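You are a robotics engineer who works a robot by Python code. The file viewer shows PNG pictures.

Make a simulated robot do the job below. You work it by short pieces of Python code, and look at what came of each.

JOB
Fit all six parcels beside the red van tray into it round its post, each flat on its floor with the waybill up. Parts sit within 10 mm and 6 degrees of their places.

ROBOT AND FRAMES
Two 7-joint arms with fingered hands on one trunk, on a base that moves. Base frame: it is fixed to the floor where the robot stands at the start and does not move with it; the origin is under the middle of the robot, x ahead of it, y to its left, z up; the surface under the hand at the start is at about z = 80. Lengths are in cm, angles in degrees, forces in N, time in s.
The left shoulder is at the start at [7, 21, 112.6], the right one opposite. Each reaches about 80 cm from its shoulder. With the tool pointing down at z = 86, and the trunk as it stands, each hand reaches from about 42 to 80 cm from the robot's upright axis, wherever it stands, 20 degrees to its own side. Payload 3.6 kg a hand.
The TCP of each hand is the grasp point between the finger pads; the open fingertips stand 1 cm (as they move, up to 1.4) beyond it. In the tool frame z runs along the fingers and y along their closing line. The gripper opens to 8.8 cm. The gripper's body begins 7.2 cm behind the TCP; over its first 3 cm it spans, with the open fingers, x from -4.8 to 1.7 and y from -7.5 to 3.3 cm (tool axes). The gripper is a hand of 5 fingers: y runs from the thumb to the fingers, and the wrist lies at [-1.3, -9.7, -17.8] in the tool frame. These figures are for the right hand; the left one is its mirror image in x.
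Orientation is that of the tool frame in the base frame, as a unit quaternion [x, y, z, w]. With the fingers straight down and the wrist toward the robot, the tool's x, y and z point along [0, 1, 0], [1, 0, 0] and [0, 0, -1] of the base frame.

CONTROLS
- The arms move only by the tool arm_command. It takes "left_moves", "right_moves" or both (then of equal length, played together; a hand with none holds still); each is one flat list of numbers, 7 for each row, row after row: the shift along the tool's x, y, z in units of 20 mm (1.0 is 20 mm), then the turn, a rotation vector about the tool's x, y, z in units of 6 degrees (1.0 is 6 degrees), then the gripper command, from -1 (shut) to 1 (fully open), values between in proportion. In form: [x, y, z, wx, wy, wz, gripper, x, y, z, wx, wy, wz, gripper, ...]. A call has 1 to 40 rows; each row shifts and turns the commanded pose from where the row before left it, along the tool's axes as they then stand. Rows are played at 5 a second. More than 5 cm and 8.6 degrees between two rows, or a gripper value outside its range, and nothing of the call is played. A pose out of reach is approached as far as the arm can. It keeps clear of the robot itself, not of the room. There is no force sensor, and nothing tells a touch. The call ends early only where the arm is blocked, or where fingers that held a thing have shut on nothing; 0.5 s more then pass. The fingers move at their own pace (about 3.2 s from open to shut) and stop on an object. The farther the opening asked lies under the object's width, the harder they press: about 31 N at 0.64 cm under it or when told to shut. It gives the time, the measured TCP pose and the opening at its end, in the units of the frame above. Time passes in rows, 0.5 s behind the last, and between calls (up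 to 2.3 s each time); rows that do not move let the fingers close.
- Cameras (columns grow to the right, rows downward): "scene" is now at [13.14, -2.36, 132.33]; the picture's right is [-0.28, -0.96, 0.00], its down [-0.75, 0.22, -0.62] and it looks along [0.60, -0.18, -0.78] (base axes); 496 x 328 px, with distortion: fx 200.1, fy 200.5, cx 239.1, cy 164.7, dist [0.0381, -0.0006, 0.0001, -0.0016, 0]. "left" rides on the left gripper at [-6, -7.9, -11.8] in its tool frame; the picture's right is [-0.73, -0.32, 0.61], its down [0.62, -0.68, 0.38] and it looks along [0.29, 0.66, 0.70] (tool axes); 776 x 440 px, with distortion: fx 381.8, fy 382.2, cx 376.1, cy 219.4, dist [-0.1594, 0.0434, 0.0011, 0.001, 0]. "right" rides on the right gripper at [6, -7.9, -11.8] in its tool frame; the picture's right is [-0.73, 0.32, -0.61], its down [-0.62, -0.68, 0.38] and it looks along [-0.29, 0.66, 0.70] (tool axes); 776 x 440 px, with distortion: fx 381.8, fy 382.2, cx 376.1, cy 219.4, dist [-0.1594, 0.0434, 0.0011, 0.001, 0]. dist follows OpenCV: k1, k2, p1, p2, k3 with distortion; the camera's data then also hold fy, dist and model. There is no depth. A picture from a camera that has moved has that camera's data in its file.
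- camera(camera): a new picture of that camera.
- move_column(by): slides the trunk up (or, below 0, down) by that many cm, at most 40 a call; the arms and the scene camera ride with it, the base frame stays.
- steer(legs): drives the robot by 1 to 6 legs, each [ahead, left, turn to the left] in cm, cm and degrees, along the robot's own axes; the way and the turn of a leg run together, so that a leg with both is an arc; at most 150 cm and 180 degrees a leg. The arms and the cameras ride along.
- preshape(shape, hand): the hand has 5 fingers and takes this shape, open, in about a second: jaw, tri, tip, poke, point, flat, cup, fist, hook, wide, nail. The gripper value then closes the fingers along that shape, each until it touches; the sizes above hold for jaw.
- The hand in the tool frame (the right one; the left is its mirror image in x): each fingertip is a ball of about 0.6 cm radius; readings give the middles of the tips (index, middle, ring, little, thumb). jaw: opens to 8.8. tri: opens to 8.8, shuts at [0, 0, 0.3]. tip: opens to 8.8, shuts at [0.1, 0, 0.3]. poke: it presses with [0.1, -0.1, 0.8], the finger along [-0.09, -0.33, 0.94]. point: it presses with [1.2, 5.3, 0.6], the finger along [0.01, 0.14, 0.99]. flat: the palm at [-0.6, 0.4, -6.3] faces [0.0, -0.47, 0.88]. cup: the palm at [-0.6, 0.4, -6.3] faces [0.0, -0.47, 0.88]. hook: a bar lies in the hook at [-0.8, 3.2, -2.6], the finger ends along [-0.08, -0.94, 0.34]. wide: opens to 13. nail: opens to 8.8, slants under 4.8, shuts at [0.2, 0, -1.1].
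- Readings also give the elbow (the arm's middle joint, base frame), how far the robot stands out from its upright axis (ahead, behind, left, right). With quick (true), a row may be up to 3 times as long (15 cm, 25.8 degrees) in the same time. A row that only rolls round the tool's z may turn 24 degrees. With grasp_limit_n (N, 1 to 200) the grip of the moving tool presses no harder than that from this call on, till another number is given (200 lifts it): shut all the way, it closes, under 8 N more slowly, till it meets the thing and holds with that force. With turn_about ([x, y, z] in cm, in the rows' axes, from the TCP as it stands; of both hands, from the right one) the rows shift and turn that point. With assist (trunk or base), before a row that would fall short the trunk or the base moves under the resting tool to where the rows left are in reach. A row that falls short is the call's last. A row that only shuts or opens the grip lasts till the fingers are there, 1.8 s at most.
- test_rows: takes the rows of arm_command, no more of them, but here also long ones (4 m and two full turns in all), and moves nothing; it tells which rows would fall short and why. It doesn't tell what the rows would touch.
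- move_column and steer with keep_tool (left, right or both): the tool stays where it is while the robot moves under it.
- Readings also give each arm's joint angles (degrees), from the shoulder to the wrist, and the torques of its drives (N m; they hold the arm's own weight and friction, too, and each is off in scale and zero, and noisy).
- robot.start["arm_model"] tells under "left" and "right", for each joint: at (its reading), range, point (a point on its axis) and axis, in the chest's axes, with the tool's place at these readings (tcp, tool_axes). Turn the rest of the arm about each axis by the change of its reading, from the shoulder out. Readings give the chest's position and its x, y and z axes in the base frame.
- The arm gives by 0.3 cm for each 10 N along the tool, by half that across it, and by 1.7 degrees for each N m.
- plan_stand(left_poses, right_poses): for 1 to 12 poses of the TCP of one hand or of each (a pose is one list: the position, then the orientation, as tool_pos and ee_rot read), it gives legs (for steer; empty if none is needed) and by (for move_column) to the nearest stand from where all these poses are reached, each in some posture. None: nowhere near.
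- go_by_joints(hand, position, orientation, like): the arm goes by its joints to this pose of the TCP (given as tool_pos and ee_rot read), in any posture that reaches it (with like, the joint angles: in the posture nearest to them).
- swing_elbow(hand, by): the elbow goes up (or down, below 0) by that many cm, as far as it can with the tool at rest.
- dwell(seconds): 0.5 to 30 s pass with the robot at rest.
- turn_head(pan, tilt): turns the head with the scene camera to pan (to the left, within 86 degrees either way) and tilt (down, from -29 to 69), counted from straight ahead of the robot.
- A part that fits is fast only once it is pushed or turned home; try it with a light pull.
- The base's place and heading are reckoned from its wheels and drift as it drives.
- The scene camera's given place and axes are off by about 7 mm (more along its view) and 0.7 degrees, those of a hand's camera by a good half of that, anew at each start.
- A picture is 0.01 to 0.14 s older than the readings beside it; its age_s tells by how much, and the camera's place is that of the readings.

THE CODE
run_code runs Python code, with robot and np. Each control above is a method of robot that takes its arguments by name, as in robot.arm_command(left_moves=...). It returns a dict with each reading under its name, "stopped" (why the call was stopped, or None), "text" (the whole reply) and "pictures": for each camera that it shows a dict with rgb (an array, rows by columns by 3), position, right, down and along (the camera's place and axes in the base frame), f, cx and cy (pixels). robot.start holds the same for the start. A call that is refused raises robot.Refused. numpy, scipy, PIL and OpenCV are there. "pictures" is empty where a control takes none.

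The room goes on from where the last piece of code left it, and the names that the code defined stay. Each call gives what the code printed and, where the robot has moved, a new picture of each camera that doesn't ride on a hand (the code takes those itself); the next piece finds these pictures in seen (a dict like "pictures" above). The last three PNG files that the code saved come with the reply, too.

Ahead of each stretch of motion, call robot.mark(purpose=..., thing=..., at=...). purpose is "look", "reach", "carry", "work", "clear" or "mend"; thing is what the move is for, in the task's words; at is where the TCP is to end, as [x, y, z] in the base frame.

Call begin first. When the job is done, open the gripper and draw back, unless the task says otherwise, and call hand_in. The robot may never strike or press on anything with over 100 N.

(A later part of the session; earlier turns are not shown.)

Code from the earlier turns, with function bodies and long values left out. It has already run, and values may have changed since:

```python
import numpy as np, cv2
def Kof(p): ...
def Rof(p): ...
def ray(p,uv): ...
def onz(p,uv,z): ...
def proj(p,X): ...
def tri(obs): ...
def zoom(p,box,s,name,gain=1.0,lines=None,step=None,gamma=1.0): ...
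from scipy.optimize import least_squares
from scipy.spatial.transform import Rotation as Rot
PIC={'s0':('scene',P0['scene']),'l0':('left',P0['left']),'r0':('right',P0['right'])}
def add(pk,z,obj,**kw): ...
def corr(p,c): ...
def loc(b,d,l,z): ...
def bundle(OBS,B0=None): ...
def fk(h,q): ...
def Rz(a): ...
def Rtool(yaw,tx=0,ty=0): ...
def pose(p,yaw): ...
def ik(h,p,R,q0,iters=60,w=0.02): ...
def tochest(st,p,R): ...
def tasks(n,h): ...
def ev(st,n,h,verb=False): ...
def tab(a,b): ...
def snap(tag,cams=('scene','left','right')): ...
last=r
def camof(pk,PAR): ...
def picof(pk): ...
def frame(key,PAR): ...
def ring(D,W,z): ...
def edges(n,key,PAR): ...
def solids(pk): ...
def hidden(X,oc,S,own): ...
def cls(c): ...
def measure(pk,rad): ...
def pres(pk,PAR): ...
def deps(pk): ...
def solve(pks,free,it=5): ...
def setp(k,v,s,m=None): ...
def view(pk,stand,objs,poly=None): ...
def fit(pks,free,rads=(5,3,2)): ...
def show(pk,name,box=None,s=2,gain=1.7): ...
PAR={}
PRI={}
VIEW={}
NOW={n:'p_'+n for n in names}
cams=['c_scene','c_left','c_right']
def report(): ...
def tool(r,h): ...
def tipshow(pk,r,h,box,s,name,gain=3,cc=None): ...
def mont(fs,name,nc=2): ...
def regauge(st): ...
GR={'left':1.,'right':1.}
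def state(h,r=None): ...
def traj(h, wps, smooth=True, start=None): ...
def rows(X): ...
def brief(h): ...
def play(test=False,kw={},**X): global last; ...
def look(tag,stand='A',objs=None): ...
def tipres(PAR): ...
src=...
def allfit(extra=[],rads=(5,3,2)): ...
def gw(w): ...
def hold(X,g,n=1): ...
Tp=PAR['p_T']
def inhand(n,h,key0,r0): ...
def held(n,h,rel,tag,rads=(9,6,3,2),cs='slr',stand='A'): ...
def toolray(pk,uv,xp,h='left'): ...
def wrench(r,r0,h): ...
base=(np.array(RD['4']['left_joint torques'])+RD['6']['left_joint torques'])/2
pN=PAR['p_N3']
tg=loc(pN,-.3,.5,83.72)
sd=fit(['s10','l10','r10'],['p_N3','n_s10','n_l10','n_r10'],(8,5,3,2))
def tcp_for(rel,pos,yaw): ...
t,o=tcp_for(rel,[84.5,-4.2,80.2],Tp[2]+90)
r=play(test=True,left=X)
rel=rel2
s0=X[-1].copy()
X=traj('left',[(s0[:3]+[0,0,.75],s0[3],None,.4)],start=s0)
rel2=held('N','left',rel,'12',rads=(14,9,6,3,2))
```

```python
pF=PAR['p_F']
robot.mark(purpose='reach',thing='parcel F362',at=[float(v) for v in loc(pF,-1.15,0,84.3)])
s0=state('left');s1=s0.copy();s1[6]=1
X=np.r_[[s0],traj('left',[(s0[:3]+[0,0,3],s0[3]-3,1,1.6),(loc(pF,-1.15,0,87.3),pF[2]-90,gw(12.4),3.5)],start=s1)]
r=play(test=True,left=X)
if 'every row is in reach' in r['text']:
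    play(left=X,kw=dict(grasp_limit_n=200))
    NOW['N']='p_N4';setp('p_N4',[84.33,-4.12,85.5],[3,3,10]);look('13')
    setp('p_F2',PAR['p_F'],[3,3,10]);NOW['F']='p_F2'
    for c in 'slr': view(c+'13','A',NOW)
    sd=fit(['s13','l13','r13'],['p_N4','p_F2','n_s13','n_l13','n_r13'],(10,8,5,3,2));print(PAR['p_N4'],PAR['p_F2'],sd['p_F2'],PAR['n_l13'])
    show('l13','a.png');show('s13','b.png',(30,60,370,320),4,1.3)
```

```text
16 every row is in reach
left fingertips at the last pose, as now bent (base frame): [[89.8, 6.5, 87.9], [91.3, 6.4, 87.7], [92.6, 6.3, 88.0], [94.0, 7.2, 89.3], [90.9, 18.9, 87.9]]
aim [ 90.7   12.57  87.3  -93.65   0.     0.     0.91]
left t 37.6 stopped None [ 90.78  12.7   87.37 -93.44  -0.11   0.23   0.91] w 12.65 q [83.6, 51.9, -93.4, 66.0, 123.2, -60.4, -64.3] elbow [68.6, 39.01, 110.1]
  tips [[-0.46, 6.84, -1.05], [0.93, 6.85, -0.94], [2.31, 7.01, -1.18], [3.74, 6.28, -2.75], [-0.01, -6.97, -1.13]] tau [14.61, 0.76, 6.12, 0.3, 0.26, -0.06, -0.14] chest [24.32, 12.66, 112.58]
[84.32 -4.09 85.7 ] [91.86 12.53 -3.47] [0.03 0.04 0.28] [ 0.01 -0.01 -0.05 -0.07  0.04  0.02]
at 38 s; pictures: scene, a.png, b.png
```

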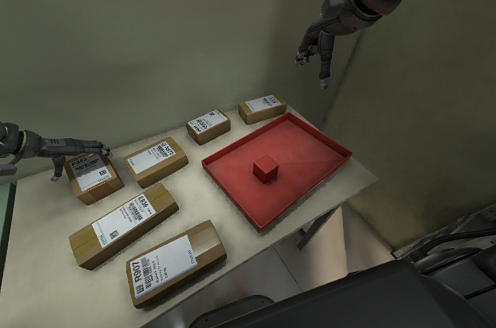

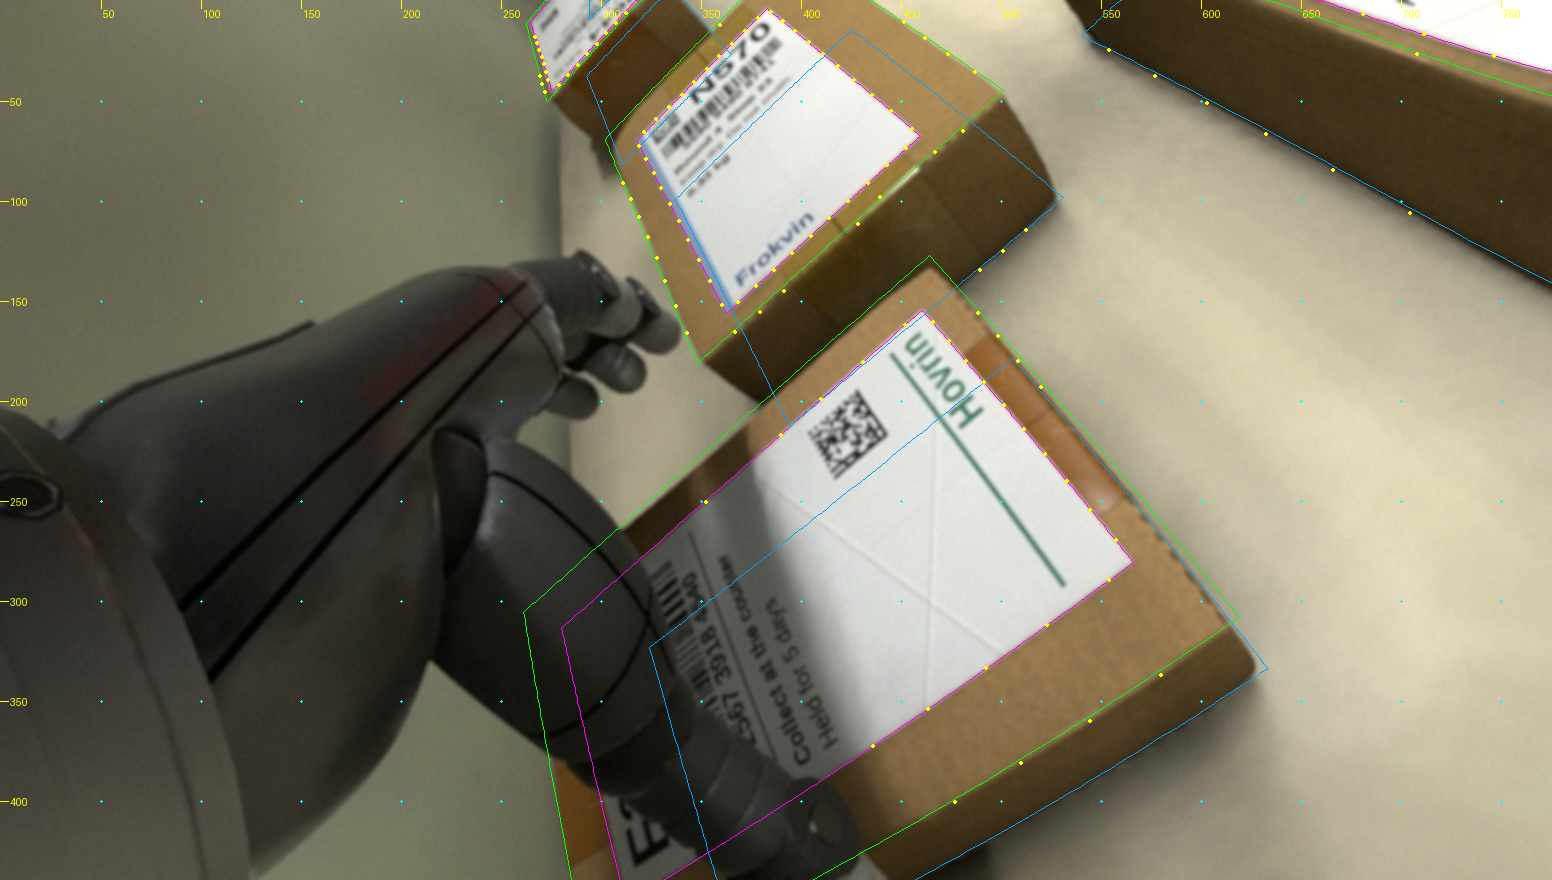

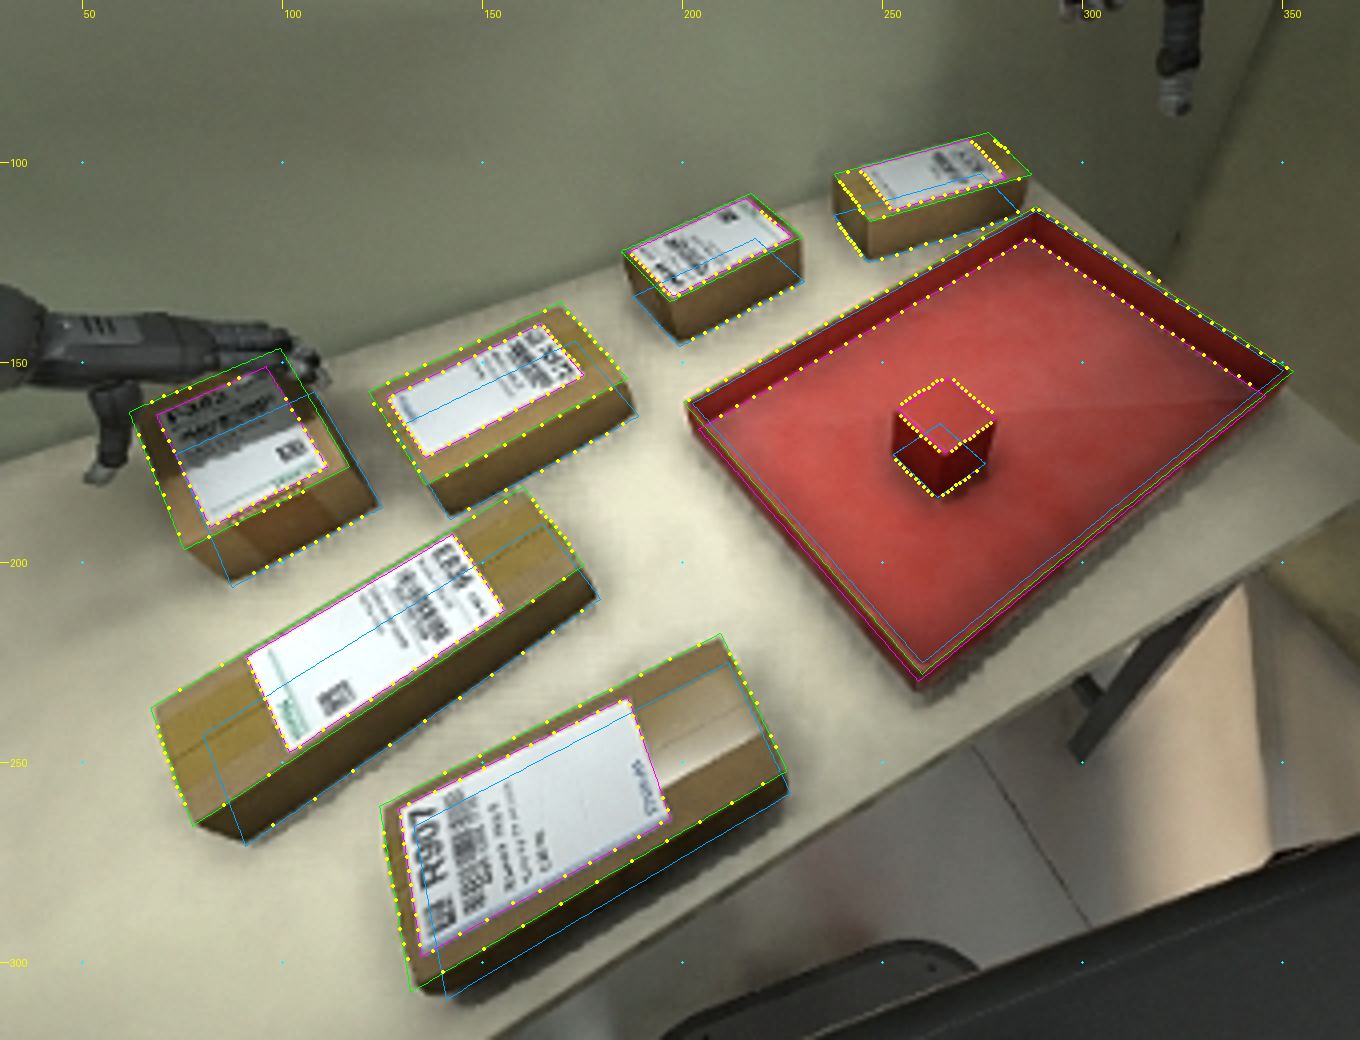

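```python
pF=PAR['p_F2']
X=traj('left',[(loc(pF,-1.1,0,84.1),pF[2]-90,None,1.6)])
X=hold(X,GR['left'],1);X=hold(X,gw(9.3),6)
play(left=X)
look('14')
sd=fit(['s14','l14','r14'],['p_F2','n_s14','n_l14','n_r14'],(8,5,3,2));print(PAR['p_F2'],sd['p_F2'],PAR['n_l14'])
rel=inhand('F','left','p_F2',last);print(rel[0])
show('l14','a.png')
```

```text
aim [ 90.76  12.6   84.1  -93.47   0.     0.     0.43]
left t 41.2 stopped None [ 90.85  12.56  84.34 -93.44   0.1   -0.35   0.43] w 10.43 q [79.5, 49.9, -92.3, 62.3, 123.6, -59.2, -67.4] elbow [68.75, 37.99, 108.08]
  tips [[-0.49, 5.91, -0.27], [0.87, 5.84, -0.1], [2.33, 5.75, -0.26], [3.62, 4.93, -1.78], [0.0, -5.79, -0.21]] tau [12.29, 2.84, 4.35, 0.37, -0.21, -0.3, -0.09] chest [24.27, 12.63, 112.58]
[91.84 12.45 -3.34] [0.03 0.04 0.3 ] [ 0.01 -0.01 -0.06 -0.09  0.03 -0.02]
[1.02 0.06 4.13]
at 41 s; pictures: scene, a.png
```

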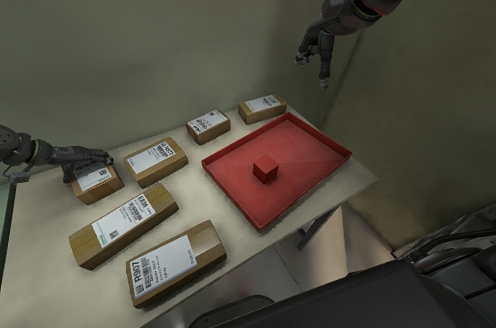

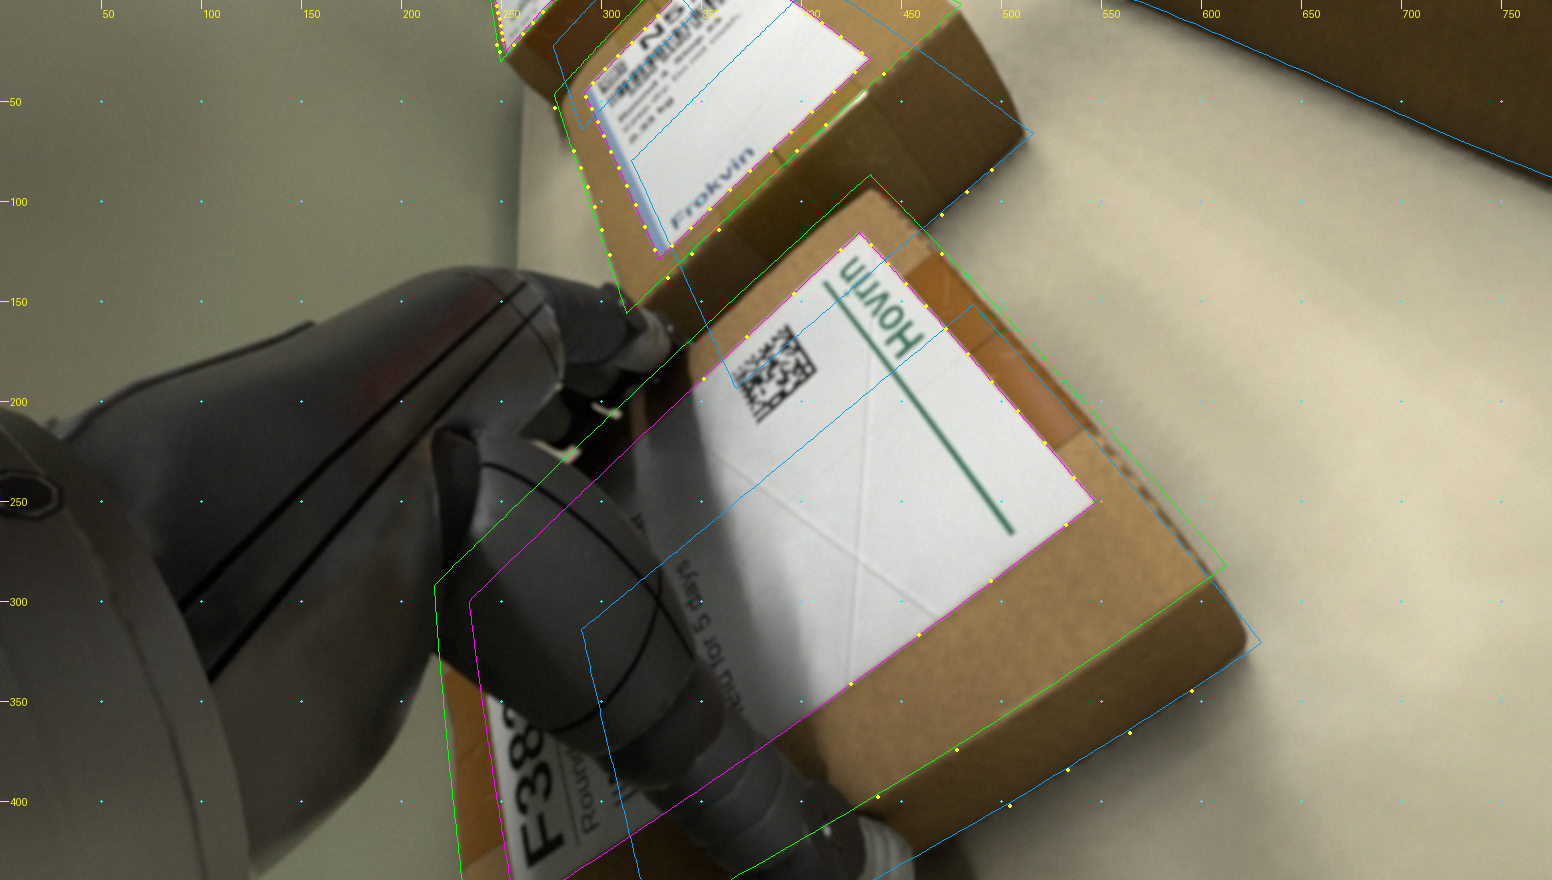

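```python
robot.mark(purpose='carry',thing='parcel F382',at=[float(v) for v in loc(Tp,-7,14.8,84.8)])
s0=X[-1].copy()
X=traj('left',[(s0[:3]+[0,0,3],s0[3],None,1.2)],start=s0)
play(left=X)
rel2=held('F','left',rel,'15',rads=(14,9,6,3,2));print(rel2[0])
show('l15','a.png');show('s15','b.png',(20,110,200,240),6,1.3)
```

```text
aim [ 90.76  12.6   87.1  -93.47   0.     0.     0.43]
left t 43.6 stopped None [ 90.79  12.49  87.24 -93.44   0.22  -0.35   0.43] w 10.18 q [85.0, 51.2, -95.7, 65.1, 124.5, -60.5, -64.5] elbow [68.91, 38.56, 110.09]
  tips [[-0.52, 5.89, -0.27], [0.86, 5.69, -0.06], [2.33, 5.75, -0.26], [3.6, 4.99, -1.74], [-0.09, -5.62, -0.18]] tau [16.37, 1.48, 7.03, 0.26, 0.43, 0.26, -0.04] chest [24.2, 12.6, 112.3]
expected [91.78 12.39 -3.34 83.1   0.11  0.  ] 
seen [91.58 12.37 -2.44 82.89 -0.2   1.57] sd [0.1  0.08 0.32 0.1  0.52 0.94]
[0.82 0.09 4.35]
at 44 s; pictures: scene, a.png, b.png
```

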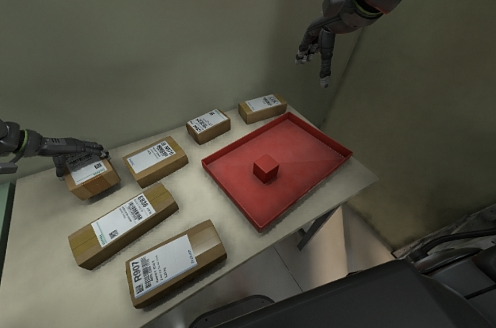

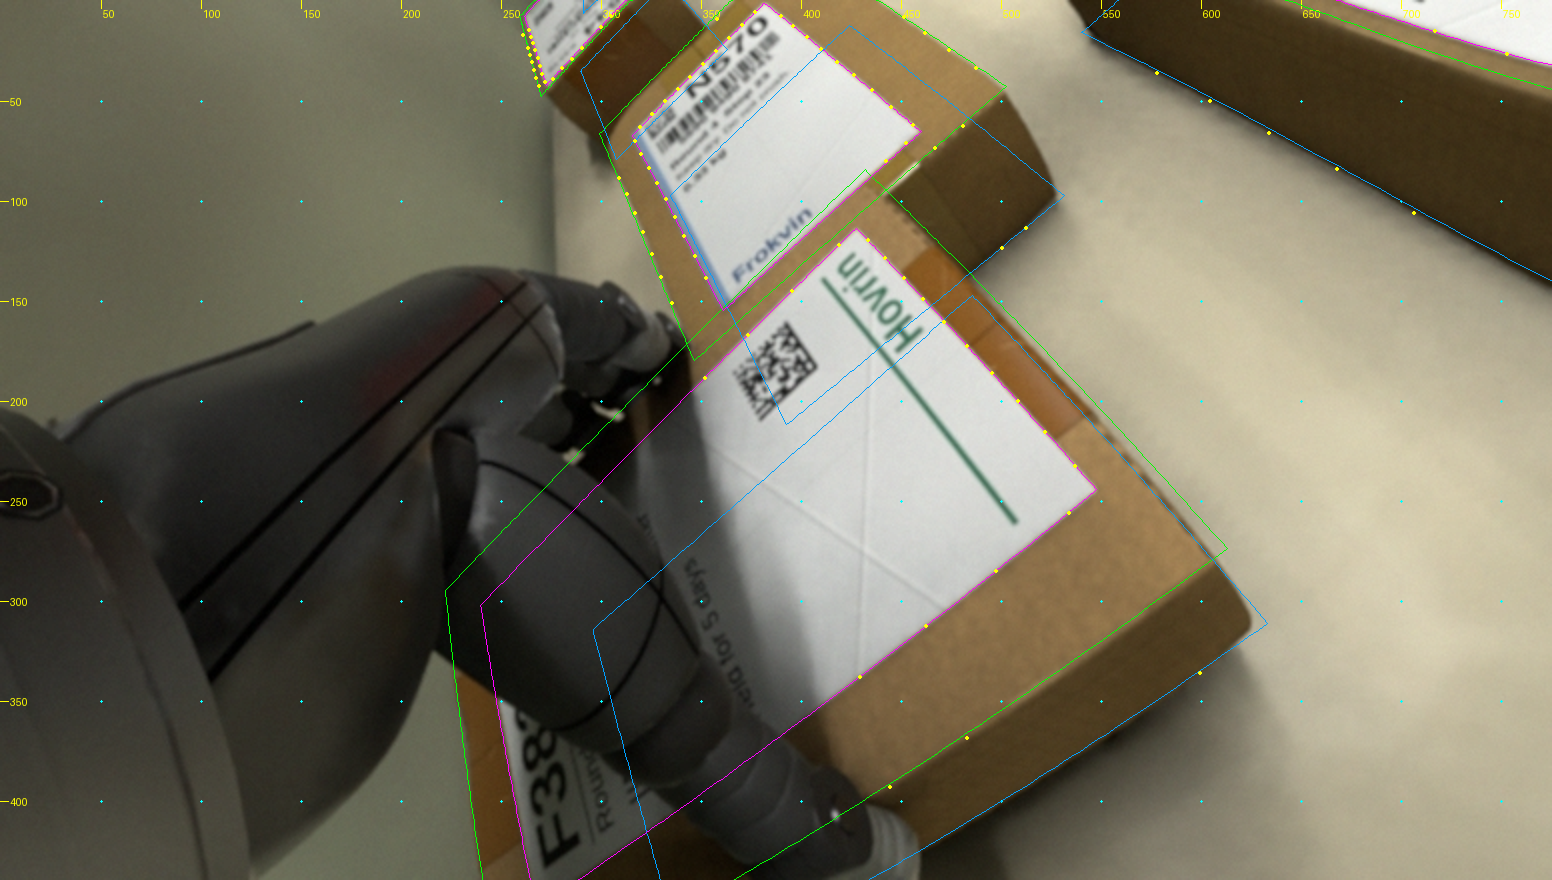

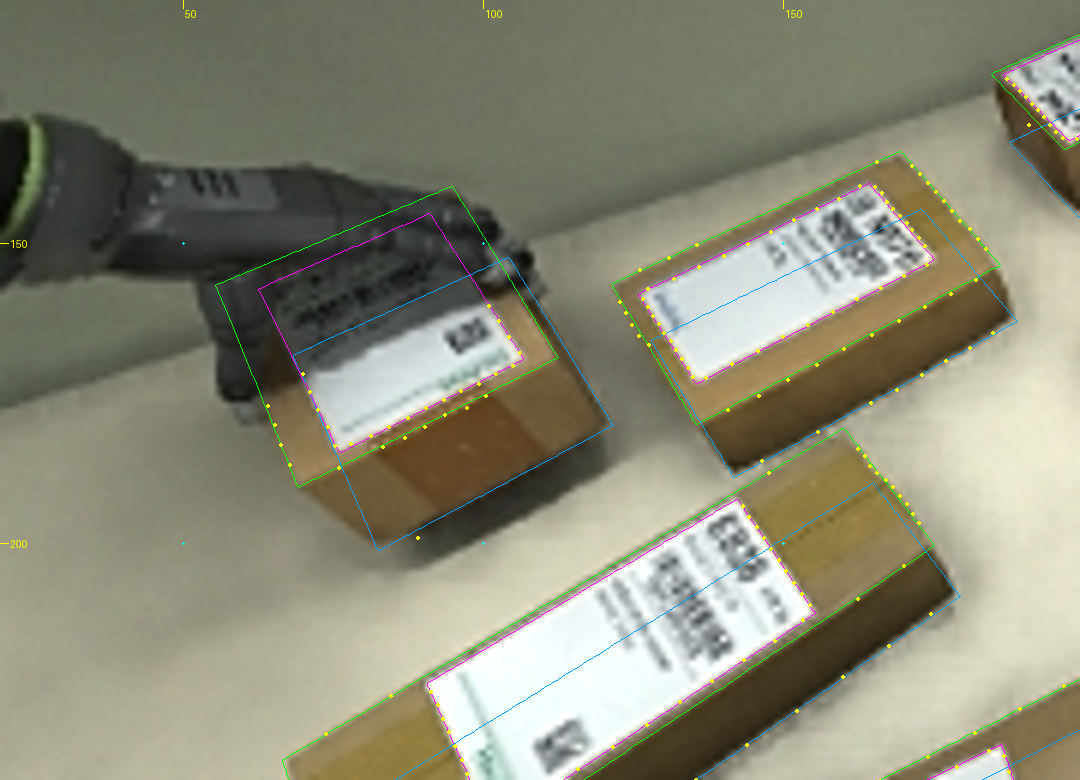

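```python
rel=rel2
s0=state('left')
t,o=tcp_for(rel,loc(Tp,-5.55,14.69,87.4),Tp[2]);print(t,o)
X=traj('left',[(s0[:3]+[-.8,0,4.4],s0[3:6],None,2.4),(t+[2.3,1.8,.3],o,None,3.8),(t,o,None,2.)])
r=play(test=True,left=X)
if 'every row is in reach' in r['text']:
    play(left=X)
    rel2=held('F','left',rel,'16',rads=(14,9,6,3,2));print(rel2[0],PAR['n_l16'],PAR['n_r16'])
    show('l16','a.png');show('s16','b.png',(150,100,370,260),6,1.3);show('r16','c.png')
```

```text
[ 52.38 -18.36  91.73] [-95.77   0.45   1.22]
18 every row is in reach
left fingertips at the last pose, as now bent (base frame): [[51.1, -23.9, 91.6], [52.5, -24.0, 91.4], [53.8, -24.2, 91.8], [55.2, -23.6, 93.1], [52.7, -12.5, 91.6]]
aim [ 52.38 -18.36  91.73 -95.77   0.45   1.22   0.43]
left t 48.3 stopped None [ 52.32 -18.24  91.13 -95.73   0.54   1.58   0.43] w 10.14 q [97.6, 8.5, -103.1, 108.5, 68.0, -46.9, 41.7] elbow [67.73, 16.11, 116.04]
  tips [[-0.47, 5.56, -0.18], [0.94, 5.47, -0.01], [2.25, 5.48, -0.28], [3.6, 4.99, -1.74], [0.01, -5.94, -0.34]] tau [13.69, 1.4, 7.81, 0.07, -0.4, 0.42, -0.13] chest [24.33, 12.45, 112.49]
expected [ 53.25 -18.38  -4.73  86.8    0.08  -0.36] 
seen [ 53.35 -17.95  -4.96  86.85   1.41   0.12] sd [0.05 0.05 0.2  0.07 0.43 0.62]
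[ 0.87 -0.35  4.31] [-0.13  0.13  0.03  0.07  0.12 -0.03] [-0.07 -0.05 -0.11  0.02  0.08 -0.11]
at 48 s; pictures: scene, a.png, b.png, c.png
```

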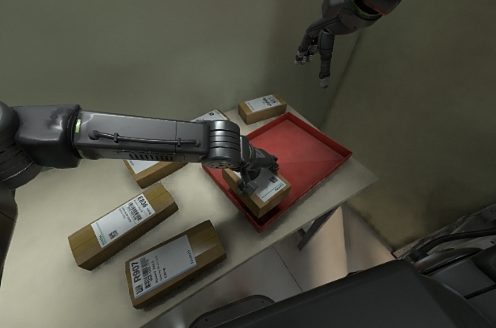

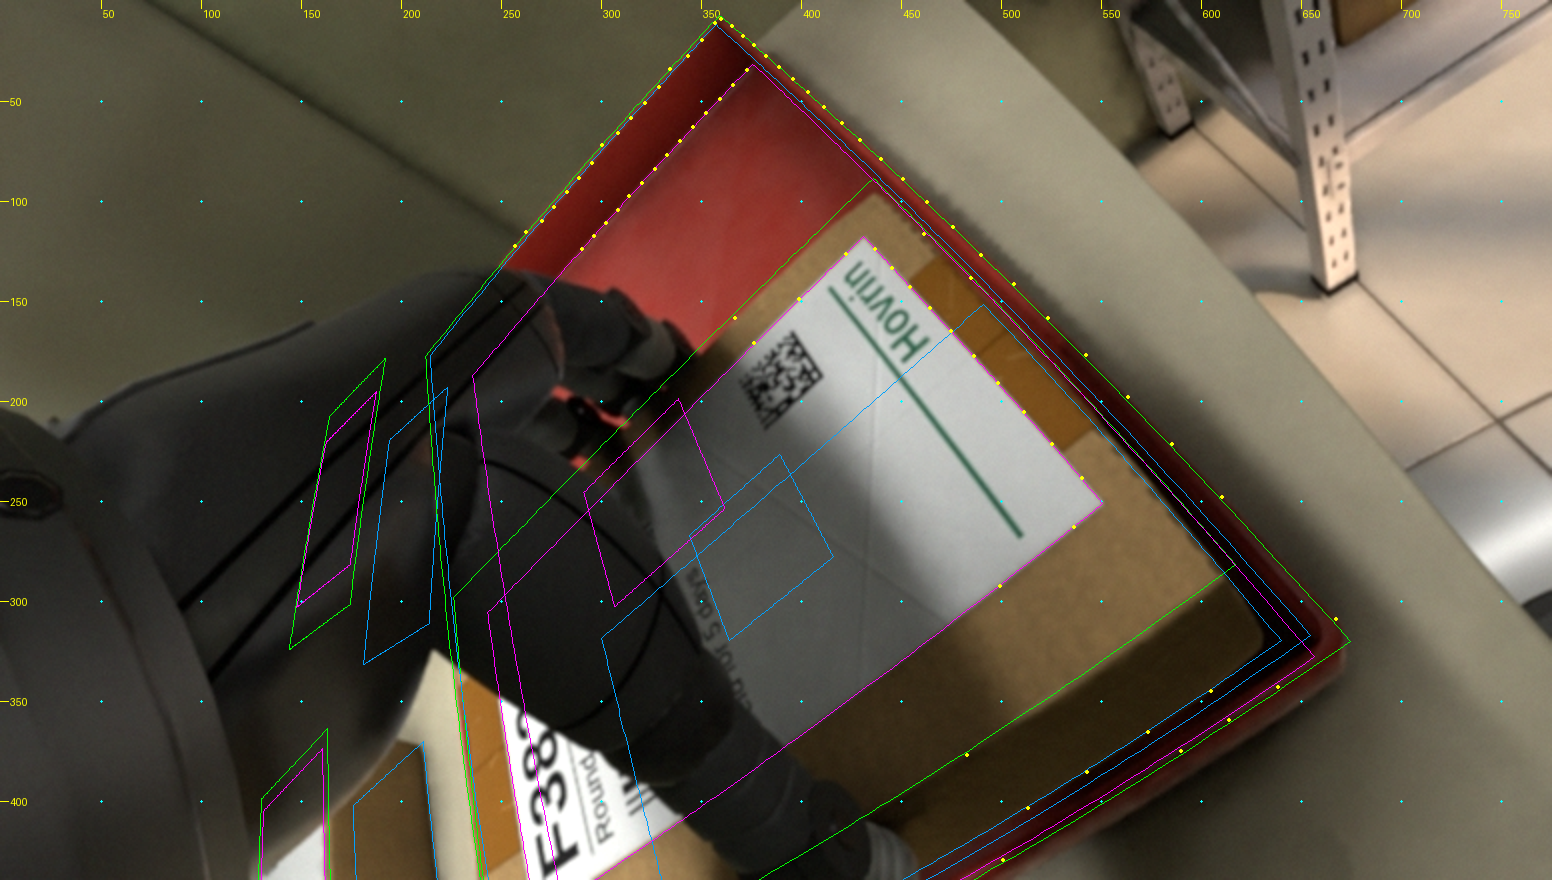

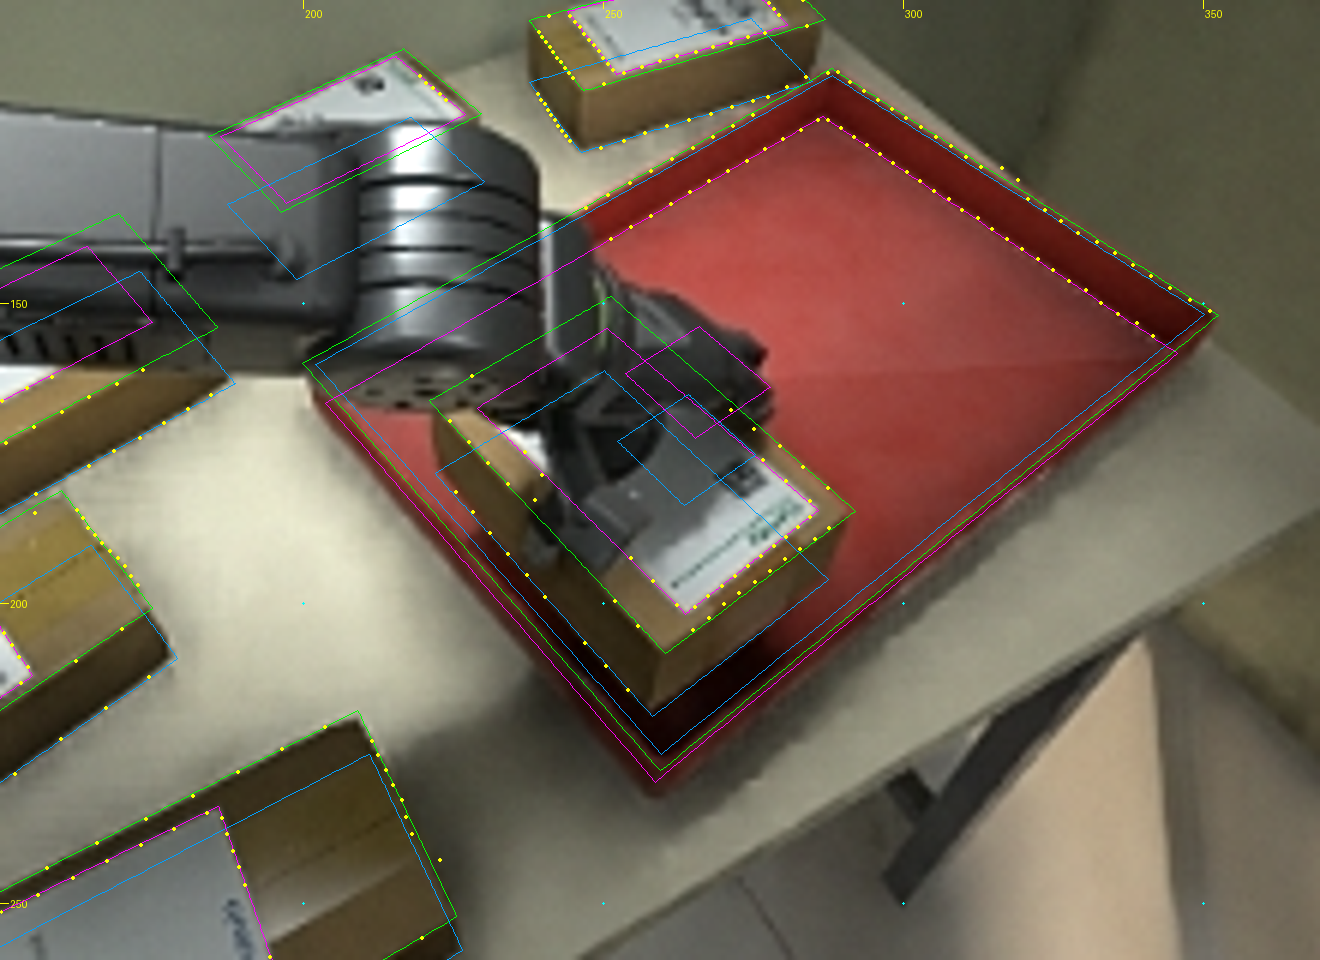

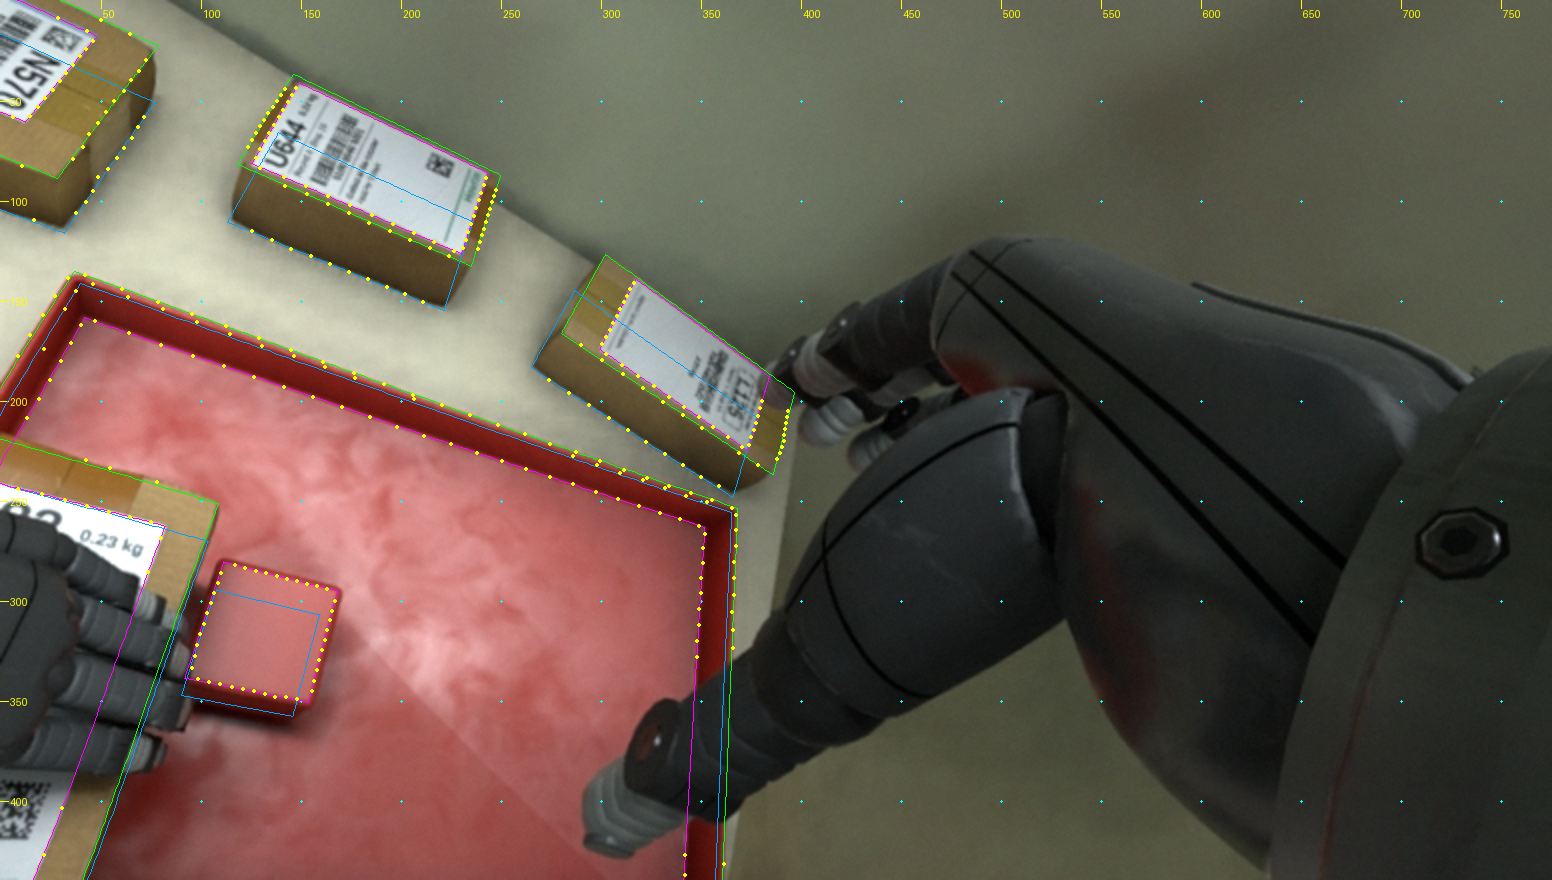

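```python
pks=['s0','l0','r0','s1','l1','r1','l2','r2','l13','s13','r13','l16','r16','s16']
PAR['p_F3']=PAR['p_F2'].copy();PRI['p_F3']=PRI['p_F2']
for c in 'slr': VIEW[c+'13']['objs']['F']='p_F'
sd=allfit(['p_N4','h_F16'],(4,3,2));report()
for k in cams+['g','tip','o_0','n_l2','n_l13','n_l16','n_r16','p_T','h_F16']: print(k,PAR[k],sd[k])
def intray(n,key=None):
    o,M=frame(key or NOW[n],PAR);D,W,H=PAR['d_'+n];To,TM=frame('p_T',PAR)
    return (np.r_[ring(D,W,0),ring(D,W,H)]@M.T+o-To)@TM
def gaps(n,key=None):
    c=intray(n,key);D,W,H=PAR['d_T'];wt=PAR['g'][2];P_=intray('P')
    print(n,'bottom corners (d,l,z):',c[:4].round(2).tolist(),'\n  top',c[4:].round(2).tolist())
    print('  walls +-',round(D/2-wt,2),round(W/2-wt,2),'post d',P_[:,0].min().round(2),P_[:,0].max().round(2),'l',P_[:,1].min().round(2),P_[:,1].max().round(2))
def tipsT(h):
    t,R=tool(last,h);To,TM=frame('p_T',PAR);return ((np.array(last[h+'_fingertips'])@R.T+t-To)@TM).round(2).tolist()
gaps('F');print(tipsT('left'))
show('r16','a.png',(40,240,200,400),8);show('l16','b.png',(440,220,700,440),5,2.5)
```

```text
g [80.08  0.37  0.6 ] inner 27.72 40.62 H 3.8 post [5.36 5.3  6.26] gaps near far left right [10.1  12.26 11.12 24.19]
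F [15.51 10.54  5.44] [-0.45 -0.14  1.72 13.03  7.61] [ 53.42 -18.    -5.46  86.72   1.16  -0.16]
N [16.54 11.5   4.83] [ 0.82 -0.51  0.75 13.02  7.6 ] [84.34 -4.09 85.63]
E [ 8.58 23.54  5.02] [ 0.01  0.23  0.26  7.59 13.03] [70.24 11.49 -2.15]
R [ 9.51 20.5   4.72] [ 0.13  2.92 -1.45  7.6  13.02] [ 53.37   7.25 -14.36]
U [ 8.59 14.49  5.57] [ 0.05  0.13  0.47  7.61 13.04] [ 85.95 -26.99  -4.93]
S [ 8.49 18.49  5.1 ] [ 0.19 -0.07 -0.37  7.61 13.05] [ 79.79 -50.69 -18.66]
T [ 57.48 -33.71  -4.81]
c_scene [-0.38 -0.25 -1.67 -0.21 -0.23 -0.2 ] [0.12 0.14 0.14 0.1  0.11 0.09]
c_left [ 0.23  0.11 -0.05  0.2   0.09 -0.07] [0.08 0.07 0.12 0.09 0.08 0.1 ]
c_right [ 0.15  0.49  0.36  0.13 -0.15  0.  ] [0.09 0.08 0.13 0.11 0.09 0.09]
g [80.08  0.37  0.6 ] [0.15 0.06 0.02]
tip [-0.03] [0.11]
o_0 [ 0.08  0.05 -0.11] [0.08 0.09 0.08]
n_l2 [-0.01 -0.02  0.    0.04 -0.    0.05] [0.05 0.05 0.05 0.08 0.08 0.08]
n_l13 [ 0.02 -0.   -0.05 -0.02  0.01  0.01] [0.05 0.06 0.05 0.08 0.08 0.08]
n_l16 [-0.05  0.06  0.02  0.04  0.02 -0.04] [0.06 0.06 0.06 0.08 0.08 0.09]
n_r16 [-0.02 -0.01 -0.08  0.03  0.05 -0.08] [0.05 0.05 0.04 0.06 0.06 0.06]
p_T [ 57.48 -33.71  -4.81] [0.07 0.09 0.1 ]
h_F16 [ 53.42 -18.    -5.46  86.72   1.16  -0.16] [0.08 0.09 0.38 0.18 0.46 0.78]
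F bottom corners (d,l,z): [[2.44, 20.49, 6.77], [2.32, 9.96, 6.56], [-13.18, 10.13, 6.51], [-13.06, 20.67, 6.73]] 
  top [[2.42, 20.38, 12.21], [2.31, 9.85, 12.0], [-13.2, 10.02, 11.95], [-13.08, 20.56, 12.17]]
  walls +- 13.86 20.31 post d -3.76 1.6 l 3.88 9.18
[[-7.01, 9.43, 11.16], [-5.59, 9.5, 11.03], [-4.29, 9.46, 11.34], [-2.97, 9.92, 12.84], [-6.35, 20.92, 11.45]]
at 48 s; pictures: a.png, b.png
```

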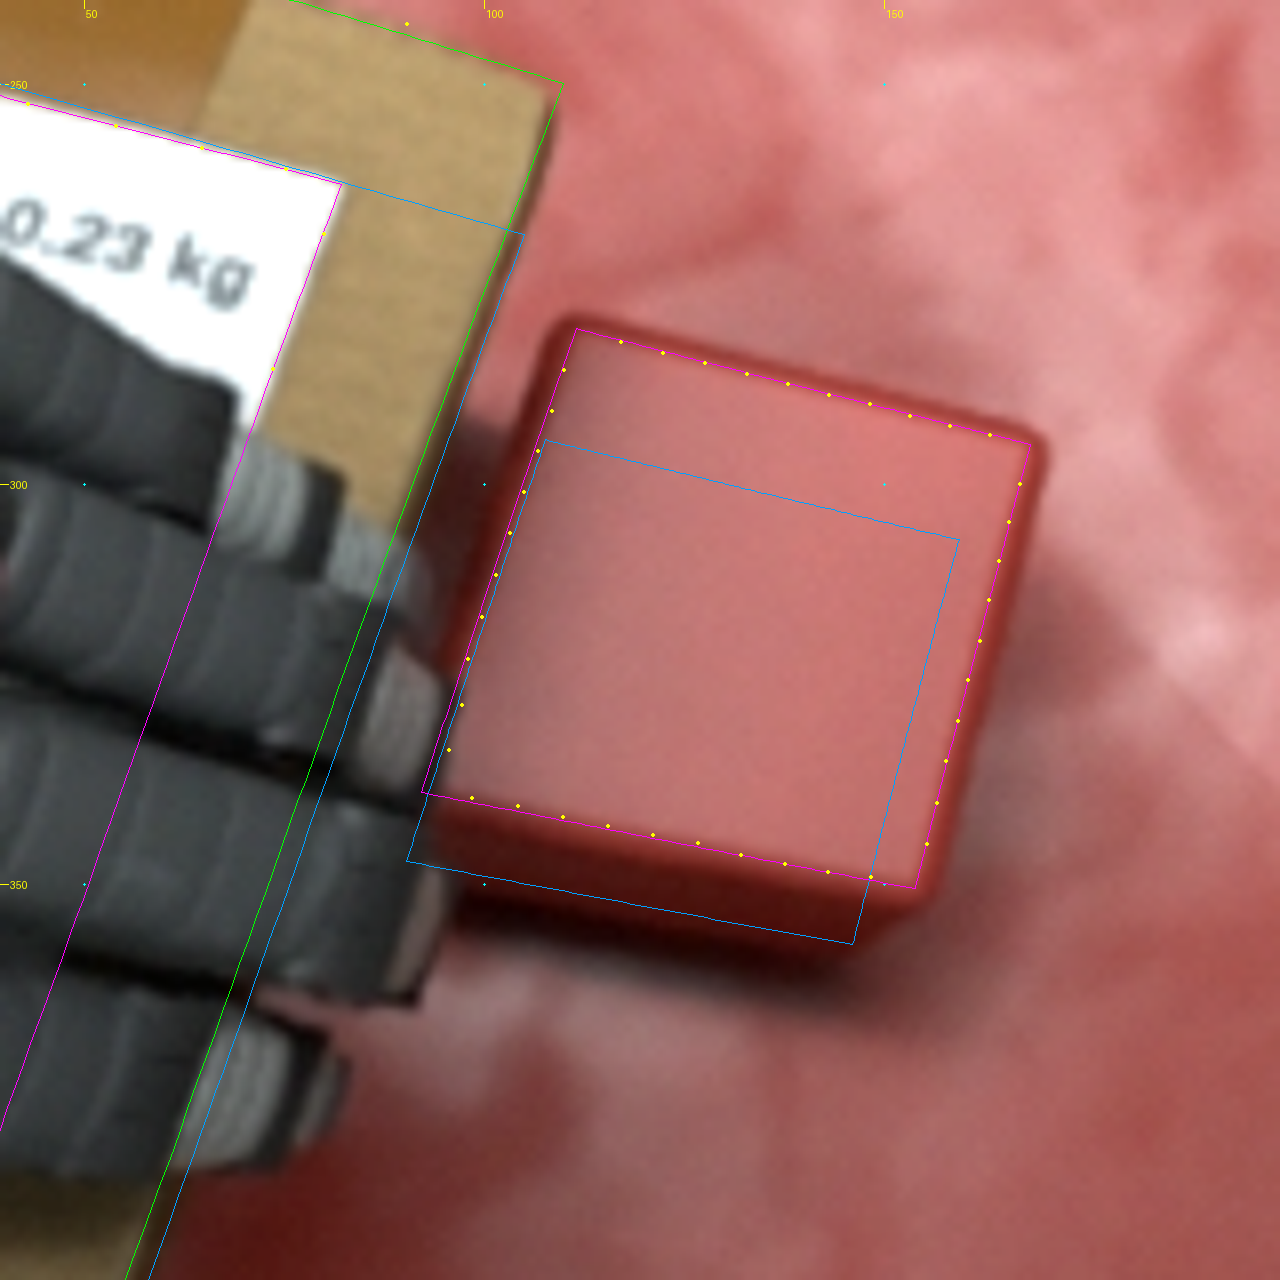

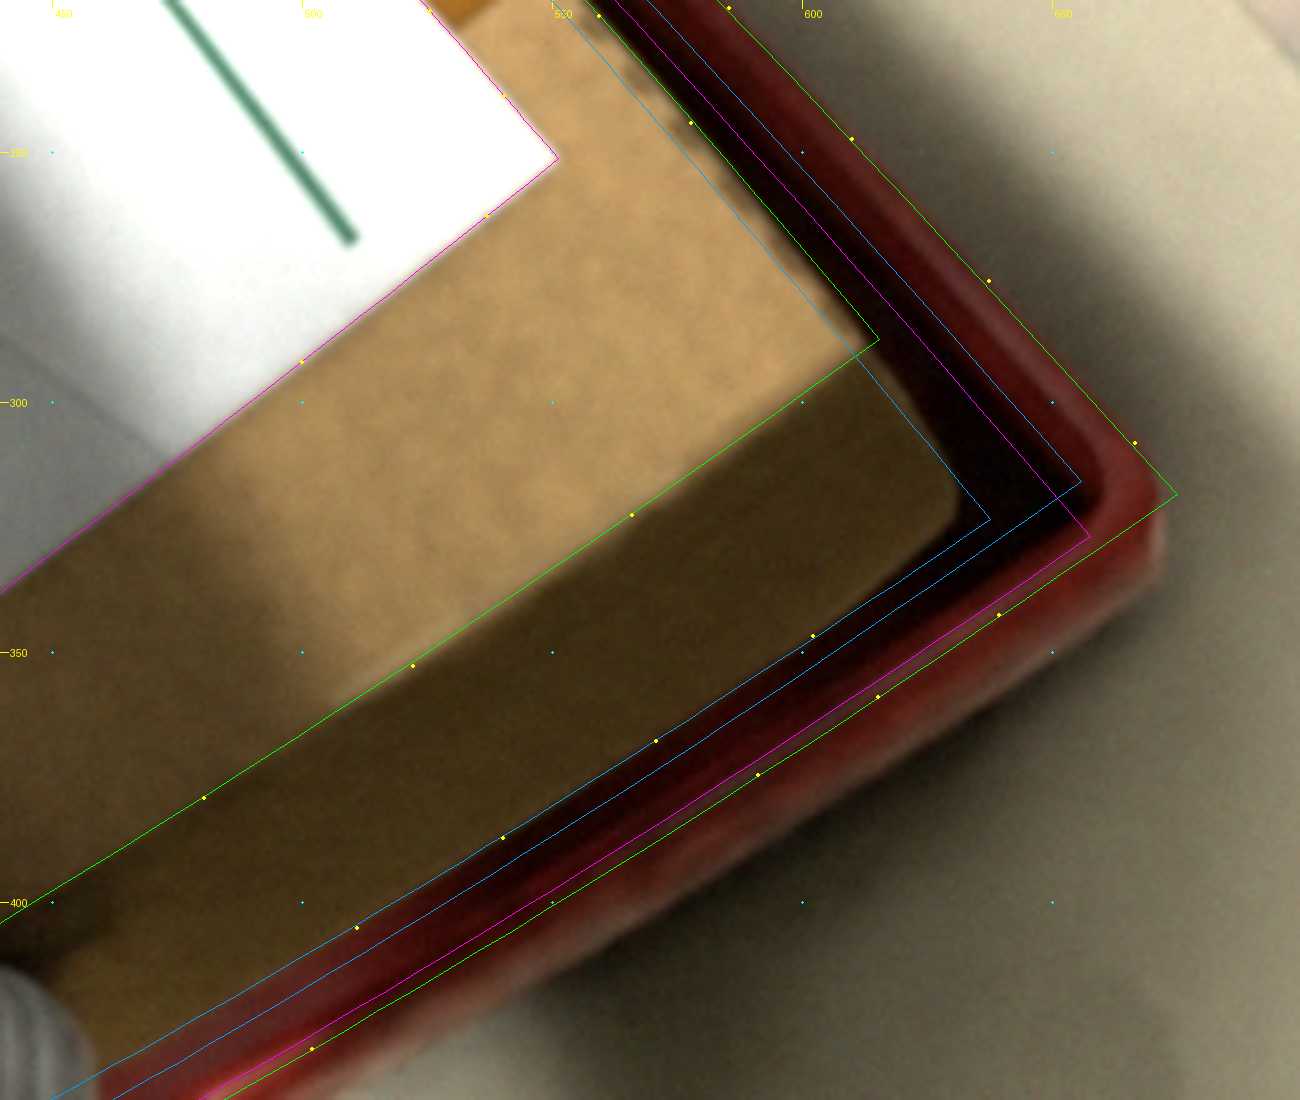

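```python
src=src.replace("t=ring(D-.12,W-.12,H-.06)","t=ring(D-.36,W-.36,H-.03)");exec(src)
PAR['d_P'][:2]+=.24
Tp=PAR['p_T'];zt=PAR['g'][0]
rel=inhand('F','left','h_F16',last)
t,o=tcp_for(rel,loc(Tp,-5.65,14.8,zt+4.35),Tp[2]);print(t,o)
X=traj('left',[(t,o,None,1.)]);X=hold(X,GR['left'],1)
play(left=X)
rel=held('F','left',rel,'17',rads=(6,3,2));print(rel[0],PAR['n_l17'],PAR['n_r17'])
gaps('F');print(tipsT('left'))
show('r17','a.png',(0,200,200,440),5);show('l17','b.png',(400,150,720,440),4,2.5)
```

```text
[ 52.02 -18.65  88.85] [-95.07  -0.62   1.42]
aim [ 52.02 -18.65  88.85 -95.07  -0.62   1.42   0.43]
left t 49.7 stopped None [ 51.77 -18.61  88.97 -95.27  -0.5    1.51   0.43] w 10.1 q [94.5, 7.6, -104.4, 108.0, 62.3, -46.2, 44.8] elbow [67.59, 15.62, 114.27]
  tips [[-0.47, 5.56, -0.18], [0.94, 5.47, -0.01], [2.25, 5.48, -0.28], [3.6, 4.99, -1.74], [-0.07, -5.93, -0.25]] tau [13.61, -0.17, 7.54, 0.18, -0.5, 0.31, -0.05] chest [24.33, 12.45, 112.49]
expected [ 52.85 -18.44  -5.01  84.56   0.12  -0.09] 
seen [ 52.99 -18.52  -4.79  84.54  -0.23  -0.1 ] sd [0.05 0.05 0.2  0.07 0.42 0.62]
[ 1.09 -0.24  4.46] [-0.04  0.01  0.02  0.    0.04  0.01] [-0.02 -0.02 -0.07  0.03  0.05 -0.08]
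F bottom corners (d,l,z): [[2.0, 20.03, 4.45], [2.0, 9.49, 4.5], [-13.51, 9.49, 4.47], [-13.51, 20.02, 4.43]] 
  top [[1.99, 20.05, 9.89], [1.99, 9.51, 9.94], [-13.52, 9.51, 9.91], [-13.52, 20.05, 9.87]]
  walls +- 13.86 20.31 post d -3.88 1.72 l 3.76 9.3
[[-7.48, 9.01, 9.11], [-6.06, 9.09, 8.97], [-4.76, 9.07, 9.28], [-3.45, 9.56, 10.77], [-6.99, 20.5, 9.09]]
at 50 s; pictures: scene, a.png, b.png
```

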